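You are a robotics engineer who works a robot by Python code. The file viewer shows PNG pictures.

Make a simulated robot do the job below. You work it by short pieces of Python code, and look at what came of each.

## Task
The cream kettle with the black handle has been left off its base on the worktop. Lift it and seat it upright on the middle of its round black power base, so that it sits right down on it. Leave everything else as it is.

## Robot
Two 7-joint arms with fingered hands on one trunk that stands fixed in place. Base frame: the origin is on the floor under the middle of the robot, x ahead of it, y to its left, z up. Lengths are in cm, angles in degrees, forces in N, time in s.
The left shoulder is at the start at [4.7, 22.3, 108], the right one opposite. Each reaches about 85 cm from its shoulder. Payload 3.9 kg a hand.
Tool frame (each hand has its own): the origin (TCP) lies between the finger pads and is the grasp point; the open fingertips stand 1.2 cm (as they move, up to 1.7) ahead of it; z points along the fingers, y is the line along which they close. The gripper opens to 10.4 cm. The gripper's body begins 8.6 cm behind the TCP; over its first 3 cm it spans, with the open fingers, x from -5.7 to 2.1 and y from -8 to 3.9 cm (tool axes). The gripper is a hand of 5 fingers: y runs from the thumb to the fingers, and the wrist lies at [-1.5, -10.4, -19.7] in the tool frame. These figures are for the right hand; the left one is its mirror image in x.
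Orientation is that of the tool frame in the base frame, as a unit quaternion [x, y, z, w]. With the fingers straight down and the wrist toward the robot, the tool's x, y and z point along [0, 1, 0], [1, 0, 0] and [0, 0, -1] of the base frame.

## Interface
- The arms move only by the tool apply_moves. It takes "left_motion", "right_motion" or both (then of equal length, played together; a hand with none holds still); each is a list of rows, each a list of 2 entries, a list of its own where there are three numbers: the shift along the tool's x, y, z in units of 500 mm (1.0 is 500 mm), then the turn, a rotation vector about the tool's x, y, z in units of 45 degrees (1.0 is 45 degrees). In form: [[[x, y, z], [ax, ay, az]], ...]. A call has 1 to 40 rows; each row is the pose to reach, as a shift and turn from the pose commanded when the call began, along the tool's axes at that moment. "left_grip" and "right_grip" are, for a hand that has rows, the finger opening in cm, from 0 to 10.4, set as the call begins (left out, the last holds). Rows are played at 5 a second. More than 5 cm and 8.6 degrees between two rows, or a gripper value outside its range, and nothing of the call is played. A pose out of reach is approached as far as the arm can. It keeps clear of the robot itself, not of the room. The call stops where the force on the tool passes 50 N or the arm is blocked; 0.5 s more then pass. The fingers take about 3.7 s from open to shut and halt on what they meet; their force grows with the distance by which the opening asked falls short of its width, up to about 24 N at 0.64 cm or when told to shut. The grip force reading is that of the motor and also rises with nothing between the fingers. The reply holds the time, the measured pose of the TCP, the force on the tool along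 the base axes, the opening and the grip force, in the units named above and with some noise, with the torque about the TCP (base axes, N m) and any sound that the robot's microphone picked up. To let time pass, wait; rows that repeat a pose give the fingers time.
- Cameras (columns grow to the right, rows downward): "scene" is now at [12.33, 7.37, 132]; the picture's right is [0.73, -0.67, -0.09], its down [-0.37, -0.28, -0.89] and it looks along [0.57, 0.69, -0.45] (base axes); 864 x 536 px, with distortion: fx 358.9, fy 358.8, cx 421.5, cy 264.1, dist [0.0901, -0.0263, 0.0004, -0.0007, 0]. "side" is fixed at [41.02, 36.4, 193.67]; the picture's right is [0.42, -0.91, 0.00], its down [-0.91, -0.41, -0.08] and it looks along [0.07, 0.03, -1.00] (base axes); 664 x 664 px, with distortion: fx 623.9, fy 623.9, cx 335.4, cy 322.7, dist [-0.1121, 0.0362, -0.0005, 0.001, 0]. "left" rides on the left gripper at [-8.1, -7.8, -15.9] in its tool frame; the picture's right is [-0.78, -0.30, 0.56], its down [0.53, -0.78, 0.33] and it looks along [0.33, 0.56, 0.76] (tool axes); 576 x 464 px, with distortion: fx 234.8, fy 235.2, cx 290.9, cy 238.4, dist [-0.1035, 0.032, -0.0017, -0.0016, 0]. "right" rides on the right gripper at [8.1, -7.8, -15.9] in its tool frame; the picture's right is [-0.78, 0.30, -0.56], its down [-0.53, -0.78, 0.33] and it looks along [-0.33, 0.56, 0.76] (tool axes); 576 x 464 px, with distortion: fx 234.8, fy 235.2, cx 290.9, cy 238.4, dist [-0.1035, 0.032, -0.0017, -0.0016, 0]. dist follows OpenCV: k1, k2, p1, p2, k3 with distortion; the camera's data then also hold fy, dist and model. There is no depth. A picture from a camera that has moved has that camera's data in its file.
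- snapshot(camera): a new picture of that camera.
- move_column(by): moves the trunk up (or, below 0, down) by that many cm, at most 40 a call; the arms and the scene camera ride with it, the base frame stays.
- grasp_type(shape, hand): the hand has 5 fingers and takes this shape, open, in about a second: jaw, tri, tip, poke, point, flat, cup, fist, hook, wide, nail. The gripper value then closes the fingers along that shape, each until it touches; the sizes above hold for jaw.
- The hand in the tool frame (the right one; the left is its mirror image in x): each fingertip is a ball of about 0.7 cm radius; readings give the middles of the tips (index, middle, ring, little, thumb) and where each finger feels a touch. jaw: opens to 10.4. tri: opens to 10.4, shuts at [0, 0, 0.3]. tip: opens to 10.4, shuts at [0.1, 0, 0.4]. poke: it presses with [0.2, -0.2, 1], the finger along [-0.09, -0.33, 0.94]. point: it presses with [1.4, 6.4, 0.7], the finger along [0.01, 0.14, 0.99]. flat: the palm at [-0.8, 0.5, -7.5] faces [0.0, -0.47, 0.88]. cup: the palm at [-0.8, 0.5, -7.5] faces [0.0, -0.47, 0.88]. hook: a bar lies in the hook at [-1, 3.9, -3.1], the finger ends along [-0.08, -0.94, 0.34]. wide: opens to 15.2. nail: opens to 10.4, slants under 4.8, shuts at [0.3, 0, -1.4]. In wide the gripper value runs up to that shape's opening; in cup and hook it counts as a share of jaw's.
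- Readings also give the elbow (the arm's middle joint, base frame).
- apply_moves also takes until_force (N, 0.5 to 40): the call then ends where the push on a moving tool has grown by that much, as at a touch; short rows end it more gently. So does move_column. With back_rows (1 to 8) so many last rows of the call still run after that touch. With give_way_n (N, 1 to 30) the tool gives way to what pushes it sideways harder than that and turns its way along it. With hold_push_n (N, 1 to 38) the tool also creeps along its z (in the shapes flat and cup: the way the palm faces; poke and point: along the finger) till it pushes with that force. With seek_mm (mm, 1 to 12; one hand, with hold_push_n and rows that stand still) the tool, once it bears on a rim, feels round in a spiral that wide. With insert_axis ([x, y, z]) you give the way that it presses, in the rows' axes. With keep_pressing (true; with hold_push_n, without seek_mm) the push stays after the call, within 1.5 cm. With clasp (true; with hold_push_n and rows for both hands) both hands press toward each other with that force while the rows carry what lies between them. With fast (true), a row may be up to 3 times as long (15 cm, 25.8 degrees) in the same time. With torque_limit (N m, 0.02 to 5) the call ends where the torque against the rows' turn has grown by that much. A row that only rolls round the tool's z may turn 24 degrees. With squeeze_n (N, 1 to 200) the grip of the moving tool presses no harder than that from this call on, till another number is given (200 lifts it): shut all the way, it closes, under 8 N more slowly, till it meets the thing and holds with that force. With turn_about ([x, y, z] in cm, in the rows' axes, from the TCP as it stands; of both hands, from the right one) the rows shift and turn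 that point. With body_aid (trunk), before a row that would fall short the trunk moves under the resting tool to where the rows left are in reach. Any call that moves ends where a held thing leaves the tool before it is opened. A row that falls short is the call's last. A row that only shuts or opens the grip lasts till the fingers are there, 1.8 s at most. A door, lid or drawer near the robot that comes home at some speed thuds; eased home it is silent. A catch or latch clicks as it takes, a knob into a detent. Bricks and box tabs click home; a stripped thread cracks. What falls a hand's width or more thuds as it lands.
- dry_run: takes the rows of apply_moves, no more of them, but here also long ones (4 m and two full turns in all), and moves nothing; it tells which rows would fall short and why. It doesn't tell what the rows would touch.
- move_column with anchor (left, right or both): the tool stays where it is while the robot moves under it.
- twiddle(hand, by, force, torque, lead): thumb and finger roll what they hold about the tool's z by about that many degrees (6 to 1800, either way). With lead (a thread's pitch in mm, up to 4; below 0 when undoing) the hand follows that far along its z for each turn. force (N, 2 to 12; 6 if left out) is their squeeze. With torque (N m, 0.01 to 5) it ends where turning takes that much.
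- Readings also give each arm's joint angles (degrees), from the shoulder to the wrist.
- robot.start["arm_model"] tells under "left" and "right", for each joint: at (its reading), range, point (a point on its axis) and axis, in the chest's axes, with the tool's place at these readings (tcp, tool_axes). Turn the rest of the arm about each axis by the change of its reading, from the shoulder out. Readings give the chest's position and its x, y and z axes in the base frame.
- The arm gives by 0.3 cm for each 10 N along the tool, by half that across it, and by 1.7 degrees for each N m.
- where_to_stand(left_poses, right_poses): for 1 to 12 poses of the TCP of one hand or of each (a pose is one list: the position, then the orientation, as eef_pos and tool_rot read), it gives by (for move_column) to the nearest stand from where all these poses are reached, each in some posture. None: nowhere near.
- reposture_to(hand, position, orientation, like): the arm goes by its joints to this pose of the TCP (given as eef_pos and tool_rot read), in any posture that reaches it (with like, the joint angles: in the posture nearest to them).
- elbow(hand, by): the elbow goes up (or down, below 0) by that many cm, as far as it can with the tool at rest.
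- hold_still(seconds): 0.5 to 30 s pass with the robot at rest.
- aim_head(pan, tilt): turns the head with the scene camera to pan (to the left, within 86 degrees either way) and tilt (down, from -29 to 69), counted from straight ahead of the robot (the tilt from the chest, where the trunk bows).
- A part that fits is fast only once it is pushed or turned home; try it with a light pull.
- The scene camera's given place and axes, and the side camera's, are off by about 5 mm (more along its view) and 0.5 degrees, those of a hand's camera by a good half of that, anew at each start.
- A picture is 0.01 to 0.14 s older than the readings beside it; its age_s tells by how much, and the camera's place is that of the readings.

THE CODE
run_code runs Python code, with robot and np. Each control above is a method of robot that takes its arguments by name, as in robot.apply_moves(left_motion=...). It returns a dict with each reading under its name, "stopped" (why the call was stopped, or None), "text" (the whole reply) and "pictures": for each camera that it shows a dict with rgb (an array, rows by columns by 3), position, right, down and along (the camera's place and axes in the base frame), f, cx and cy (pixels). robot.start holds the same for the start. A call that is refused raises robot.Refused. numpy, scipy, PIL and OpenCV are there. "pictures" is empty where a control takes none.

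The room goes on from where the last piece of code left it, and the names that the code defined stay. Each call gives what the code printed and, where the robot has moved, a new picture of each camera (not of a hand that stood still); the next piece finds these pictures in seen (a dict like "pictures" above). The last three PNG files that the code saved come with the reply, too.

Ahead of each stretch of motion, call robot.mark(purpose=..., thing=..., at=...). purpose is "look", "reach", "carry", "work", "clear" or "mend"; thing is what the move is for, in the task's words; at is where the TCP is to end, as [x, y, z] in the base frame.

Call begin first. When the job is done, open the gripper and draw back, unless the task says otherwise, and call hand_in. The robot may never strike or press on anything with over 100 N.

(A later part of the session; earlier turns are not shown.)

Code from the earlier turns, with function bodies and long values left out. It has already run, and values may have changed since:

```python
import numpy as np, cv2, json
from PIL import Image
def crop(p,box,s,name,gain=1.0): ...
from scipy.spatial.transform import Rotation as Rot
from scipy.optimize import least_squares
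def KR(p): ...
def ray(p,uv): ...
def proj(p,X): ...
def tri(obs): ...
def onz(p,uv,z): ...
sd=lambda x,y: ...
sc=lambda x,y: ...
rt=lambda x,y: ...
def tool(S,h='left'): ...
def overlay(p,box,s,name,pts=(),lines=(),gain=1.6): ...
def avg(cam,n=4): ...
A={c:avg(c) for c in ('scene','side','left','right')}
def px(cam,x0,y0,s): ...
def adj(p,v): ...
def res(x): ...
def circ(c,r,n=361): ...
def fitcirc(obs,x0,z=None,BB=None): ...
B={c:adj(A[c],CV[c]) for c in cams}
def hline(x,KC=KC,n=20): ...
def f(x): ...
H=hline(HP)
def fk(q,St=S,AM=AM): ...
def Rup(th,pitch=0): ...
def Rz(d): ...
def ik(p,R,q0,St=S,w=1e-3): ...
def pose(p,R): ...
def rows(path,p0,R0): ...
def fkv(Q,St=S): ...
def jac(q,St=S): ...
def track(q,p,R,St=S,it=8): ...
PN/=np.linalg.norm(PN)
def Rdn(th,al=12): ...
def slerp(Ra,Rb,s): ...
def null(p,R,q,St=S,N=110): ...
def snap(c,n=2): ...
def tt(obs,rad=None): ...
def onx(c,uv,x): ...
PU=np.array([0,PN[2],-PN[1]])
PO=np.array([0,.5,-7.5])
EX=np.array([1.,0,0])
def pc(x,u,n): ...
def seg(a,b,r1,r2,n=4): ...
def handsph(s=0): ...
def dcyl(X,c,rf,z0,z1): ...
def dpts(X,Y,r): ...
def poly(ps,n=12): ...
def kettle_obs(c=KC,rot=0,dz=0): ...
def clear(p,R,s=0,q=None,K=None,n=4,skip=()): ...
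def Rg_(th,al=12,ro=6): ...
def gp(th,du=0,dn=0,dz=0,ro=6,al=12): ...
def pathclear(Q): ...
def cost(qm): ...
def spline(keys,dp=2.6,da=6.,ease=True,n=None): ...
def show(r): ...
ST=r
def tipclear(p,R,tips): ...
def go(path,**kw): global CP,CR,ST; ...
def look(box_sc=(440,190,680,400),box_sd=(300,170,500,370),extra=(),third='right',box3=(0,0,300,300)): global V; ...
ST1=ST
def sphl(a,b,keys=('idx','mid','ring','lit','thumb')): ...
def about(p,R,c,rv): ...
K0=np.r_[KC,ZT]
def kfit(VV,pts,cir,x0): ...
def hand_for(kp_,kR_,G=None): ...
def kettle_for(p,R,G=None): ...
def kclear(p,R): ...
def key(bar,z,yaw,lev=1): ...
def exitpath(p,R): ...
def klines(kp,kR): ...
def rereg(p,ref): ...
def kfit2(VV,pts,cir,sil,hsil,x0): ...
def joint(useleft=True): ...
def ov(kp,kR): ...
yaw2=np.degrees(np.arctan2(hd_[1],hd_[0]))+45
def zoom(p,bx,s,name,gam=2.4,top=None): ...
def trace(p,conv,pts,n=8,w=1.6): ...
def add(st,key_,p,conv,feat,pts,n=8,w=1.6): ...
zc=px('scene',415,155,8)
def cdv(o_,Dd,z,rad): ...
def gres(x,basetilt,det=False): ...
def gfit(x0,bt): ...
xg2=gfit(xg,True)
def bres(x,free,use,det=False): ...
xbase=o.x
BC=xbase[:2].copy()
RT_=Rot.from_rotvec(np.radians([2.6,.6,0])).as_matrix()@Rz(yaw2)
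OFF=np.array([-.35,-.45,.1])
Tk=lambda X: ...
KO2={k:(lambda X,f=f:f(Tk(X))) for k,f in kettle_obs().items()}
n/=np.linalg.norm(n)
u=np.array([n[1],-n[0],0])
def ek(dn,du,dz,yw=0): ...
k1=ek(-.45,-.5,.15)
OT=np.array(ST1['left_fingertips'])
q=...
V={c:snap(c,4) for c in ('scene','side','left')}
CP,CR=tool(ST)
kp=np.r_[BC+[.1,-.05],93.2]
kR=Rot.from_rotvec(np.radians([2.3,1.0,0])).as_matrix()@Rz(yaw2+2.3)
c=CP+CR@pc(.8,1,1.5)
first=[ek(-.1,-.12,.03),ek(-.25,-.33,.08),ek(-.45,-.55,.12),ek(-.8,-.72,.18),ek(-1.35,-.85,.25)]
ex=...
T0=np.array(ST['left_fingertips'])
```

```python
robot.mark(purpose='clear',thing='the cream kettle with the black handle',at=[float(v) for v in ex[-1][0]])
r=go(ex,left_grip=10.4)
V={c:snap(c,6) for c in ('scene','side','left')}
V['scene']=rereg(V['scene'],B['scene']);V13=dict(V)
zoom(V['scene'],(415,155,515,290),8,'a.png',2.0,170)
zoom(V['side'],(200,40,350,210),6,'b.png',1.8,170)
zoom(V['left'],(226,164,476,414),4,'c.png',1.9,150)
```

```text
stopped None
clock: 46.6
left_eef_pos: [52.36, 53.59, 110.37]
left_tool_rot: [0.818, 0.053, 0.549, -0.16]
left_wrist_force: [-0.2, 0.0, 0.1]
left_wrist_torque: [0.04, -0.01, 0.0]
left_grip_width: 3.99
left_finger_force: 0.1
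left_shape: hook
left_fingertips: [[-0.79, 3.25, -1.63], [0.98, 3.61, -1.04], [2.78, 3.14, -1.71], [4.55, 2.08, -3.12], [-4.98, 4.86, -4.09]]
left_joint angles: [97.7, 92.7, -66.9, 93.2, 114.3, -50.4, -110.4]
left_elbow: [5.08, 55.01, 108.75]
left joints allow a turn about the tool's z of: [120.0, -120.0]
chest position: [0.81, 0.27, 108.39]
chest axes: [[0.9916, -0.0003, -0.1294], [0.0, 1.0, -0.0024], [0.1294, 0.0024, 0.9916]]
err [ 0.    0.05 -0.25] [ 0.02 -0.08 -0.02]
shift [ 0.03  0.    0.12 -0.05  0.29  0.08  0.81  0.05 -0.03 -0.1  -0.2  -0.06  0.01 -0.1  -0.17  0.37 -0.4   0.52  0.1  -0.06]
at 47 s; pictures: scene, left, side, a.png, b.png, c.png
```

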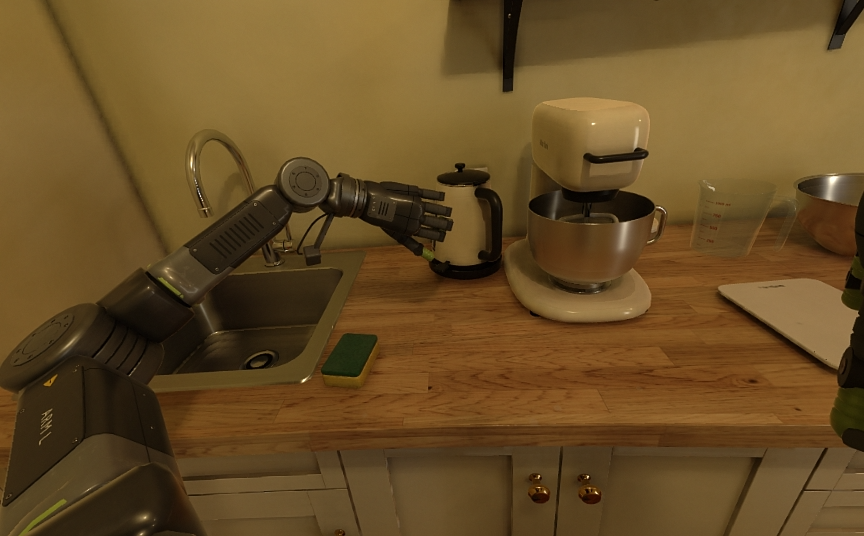

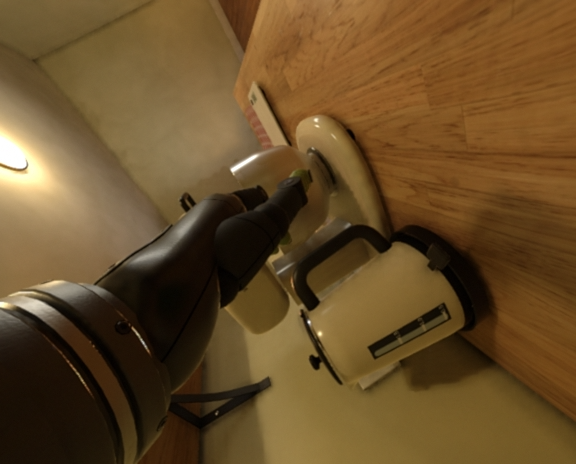

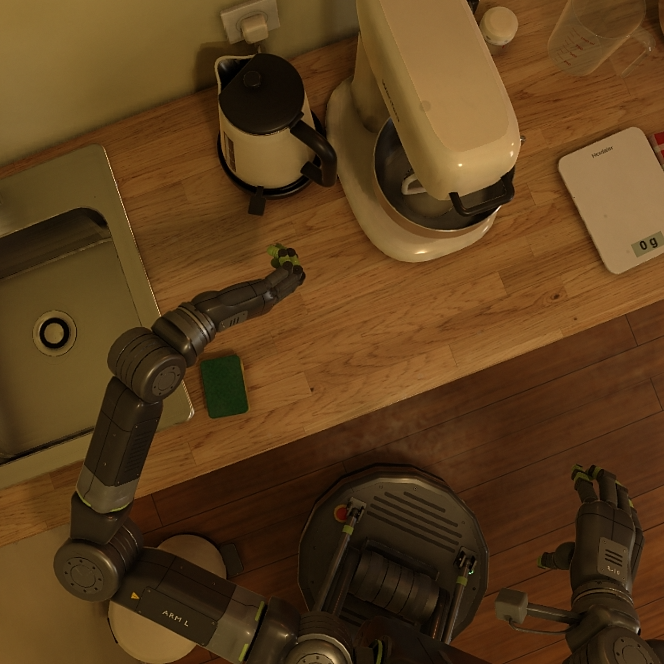

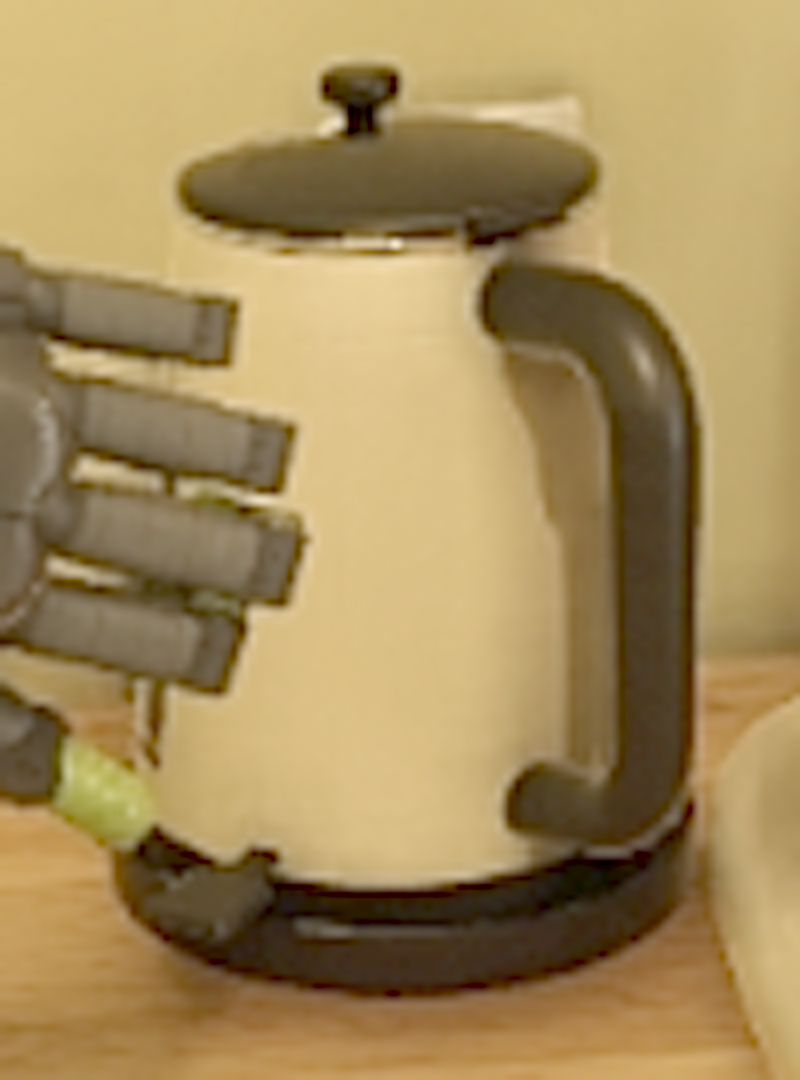

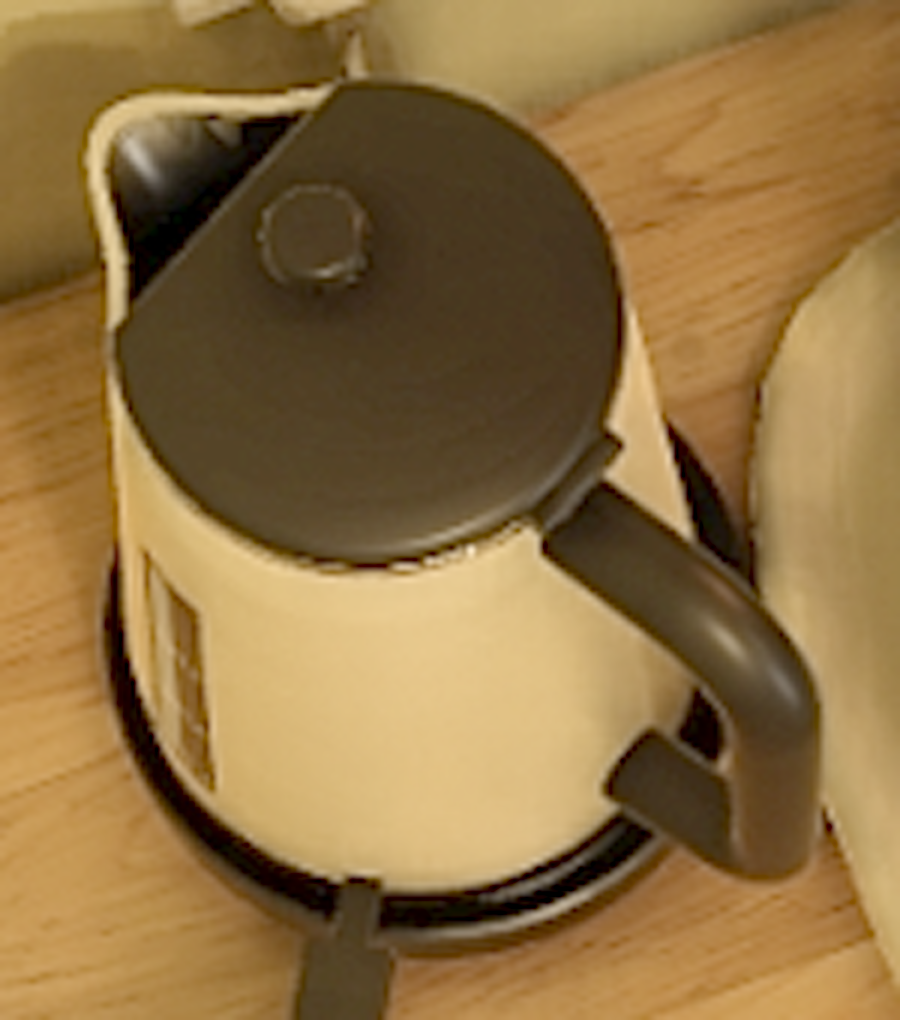

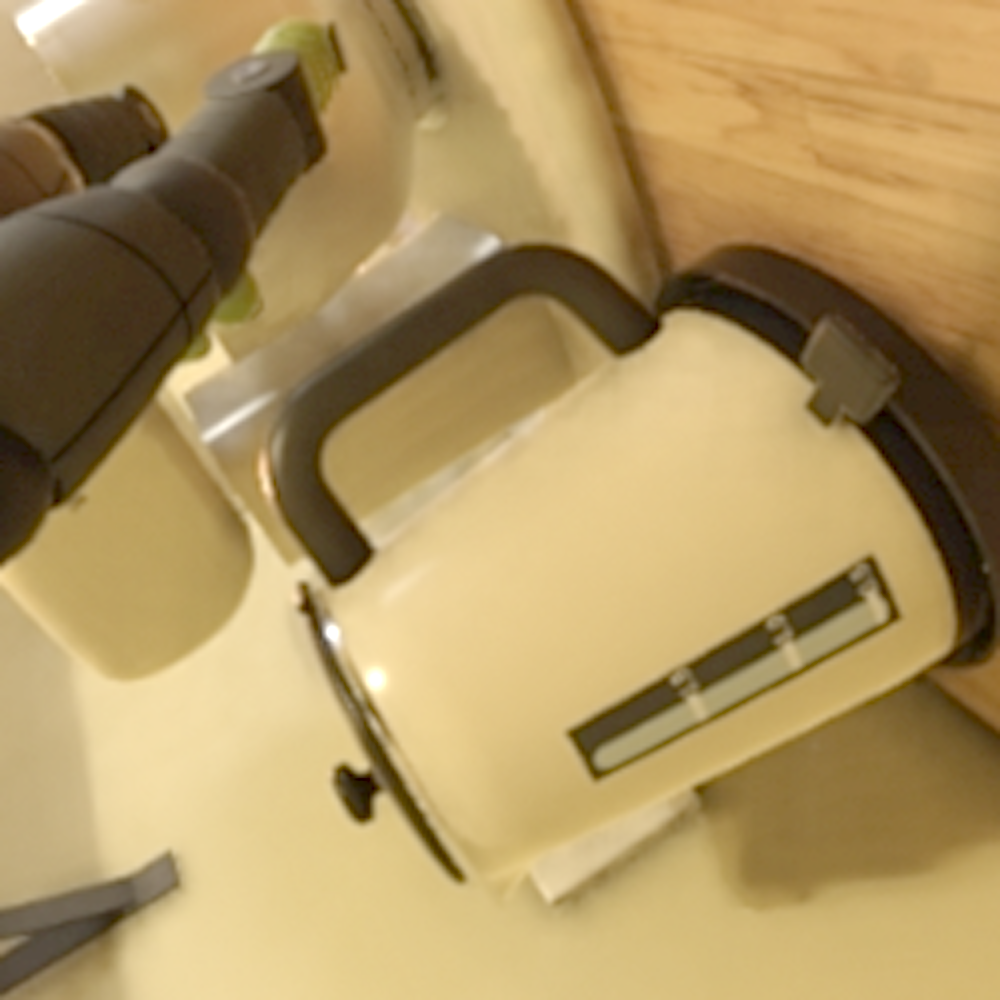

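```python
OBS=[];zs=px('side',200,40,6);zl=px('left',226,164,4);p_=V13
add(0,'side',p_['side'],zs,'lid',[(370,80),(490,107),(580,185),(621,300)])
add(0,'side',p_['side'],zs,'top',[(128,400),(205,512),(310,564),(400,568)])
add(0,'side',p_['side'],zs,'band',[(140,700),(190,790),(260,850),(330,879)]);add(0,'side',p_['side'],zs,'band',[(395,892),(470,888),(550,858),(605,820)]);add(0,'side',p_['side'],zs,'band',[(682,728),(689,712),(696,695)],2)
add(0,'side',p_['side'],zs,'rim',[(113,560),(103,630),(112,700)],5);add(0,'side',p_['side'],zs,'rim',[(680,436),(722,497),(748,565)],5)
add(0,'side',p_['side'],zs,'low',[(200,857),(245,898),(295,926)],4);add(0,'side',p_['side'],zs,'low',[(410,952),(500,948),(590,912),(660,856)],6)
add(0,'scene',p_['scene'],zc,'band',[(290,884),(370,892),(470,883),(550,864)]);add(0,'scene',p_['scene'],zc,'low',[(135,915),(200,960),(290,985),(410,995),(540,978),(650,928)],12)
add(0,'L',p_['left'],zl,'band',[(675,310),(730,321),(790,362)],5);add(0,'L',p_['left'],zl,'band',[(868,438),(920,515),(953,590),(958,630)],6)
add(0,'L',p_['left'],zl,'low',[(745,243),(810,263),(890,322),(960,400),(995,450)],8)
sh=xg2[:12];KN=xg2[66:69]
PT=[('side',ray(p_['side'],zs(314,236)[1])),('scene',ray(p_['scene'],zc(360,84)[1])),('L',ray(p_['left'],zl(354,795)[1]))]
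def fres(x):
    Rk=Rot.from_rotvec(np.radians([x[3],x[4],0])).as_matrix()@Rz(yaw2+2.3);Rb_=Rot.from_rotvec(np.radians([x[8],x[9],0])).as_matrix();Q=Rot.from_rotvec(np.radians(x[13:16])).as_matrix();r=[]
    for st,k,feat,o_,Dd in OBS:
        if k=='L': o_=o_+x[10:13];Dd=Dd@Q.T
        if feat in('rim','low'): r.append(cdv((o_-x[5:8])@Rb_,Dd@Rb_,*{'rim':(xbase[2]-93.1,xbase[3]),'low':(xbase[5]-93,xbase[6])}[feat]))
        else: r.append(cdv((o_-x[:3])@Rk,Dd@Rk,*{'lid':sh[0:2],'top':sh[2:4],'band':sh[4:6]}[feat]))
    for k,(o_,d) in PT:
        if k=='L': o_=o_+x[10:13];d=Q@d
        r.append(np.cross(x[:3]+Rk@KN-o_,d))
    return np.concatenate(r+[x[10:]*.05/.5])
o=least_squares(fres,np.r_[70.9,61.7,93.2,2.3,1,70.9,61.6,93,2.1,1.7,np.full(6,.01)],loss='soft_l1',f_scale=.06)
print('kettle',o.x[:5],'base',o.x[5:10],'offset',o.x[:2]-o.x[5:7],'rms',o.fun.std(),o.x[10:])
zoom(p_['left'],(380,210,500,350),7,'a.png',1.6,60)
Image.fromarray(np.hstack([A['side']['rgb'],p_['side']['rgb']])).save('b.png')
```

```text
kettle [70.82 61.65 93.13  2.06  1.11] base [70.9  61.4  93.    1.6   2.42] offset [-0.08  0.26] rms 0.08020629446107569 [ 0.06 -0.35  0.32 -0.04  0.33 -0.23]
at 47 s; pictures: a.png, b.png
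```

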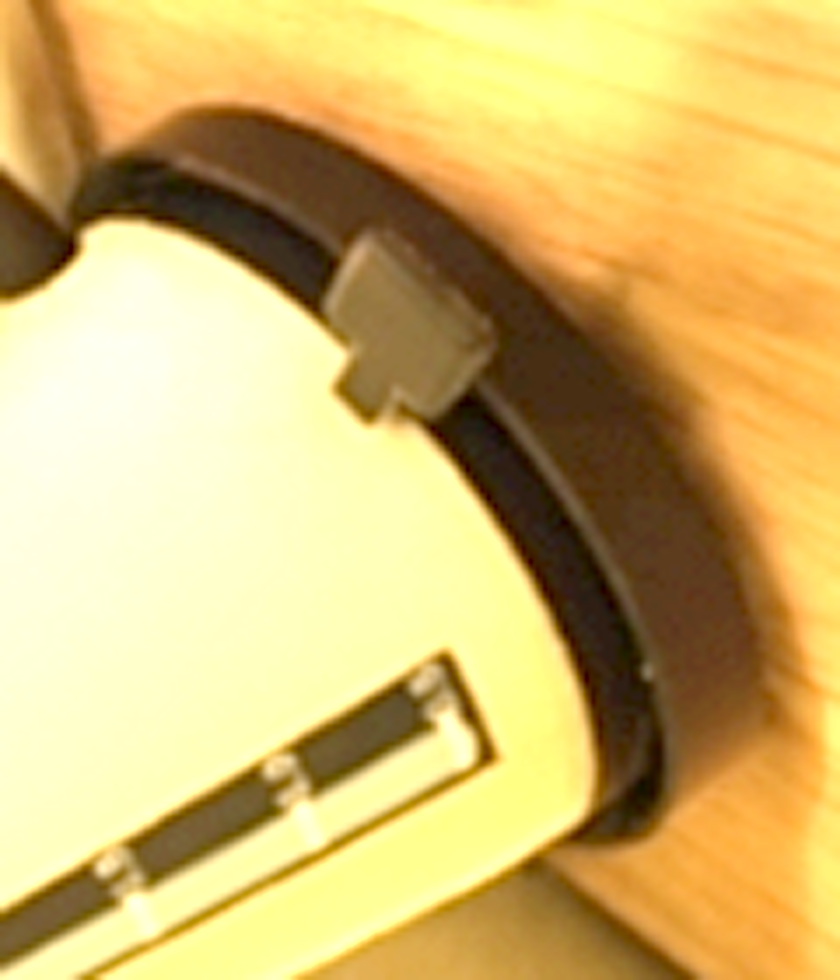

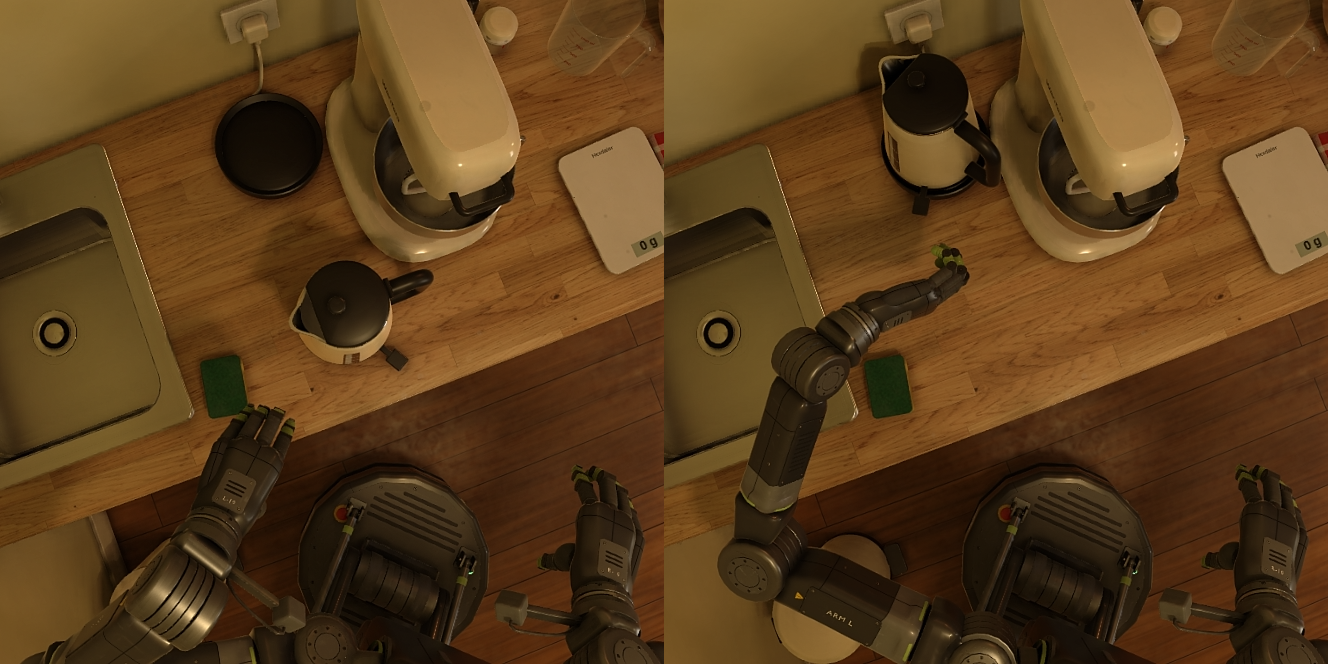

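Request:
hand_in()

```text
Handed in.
```

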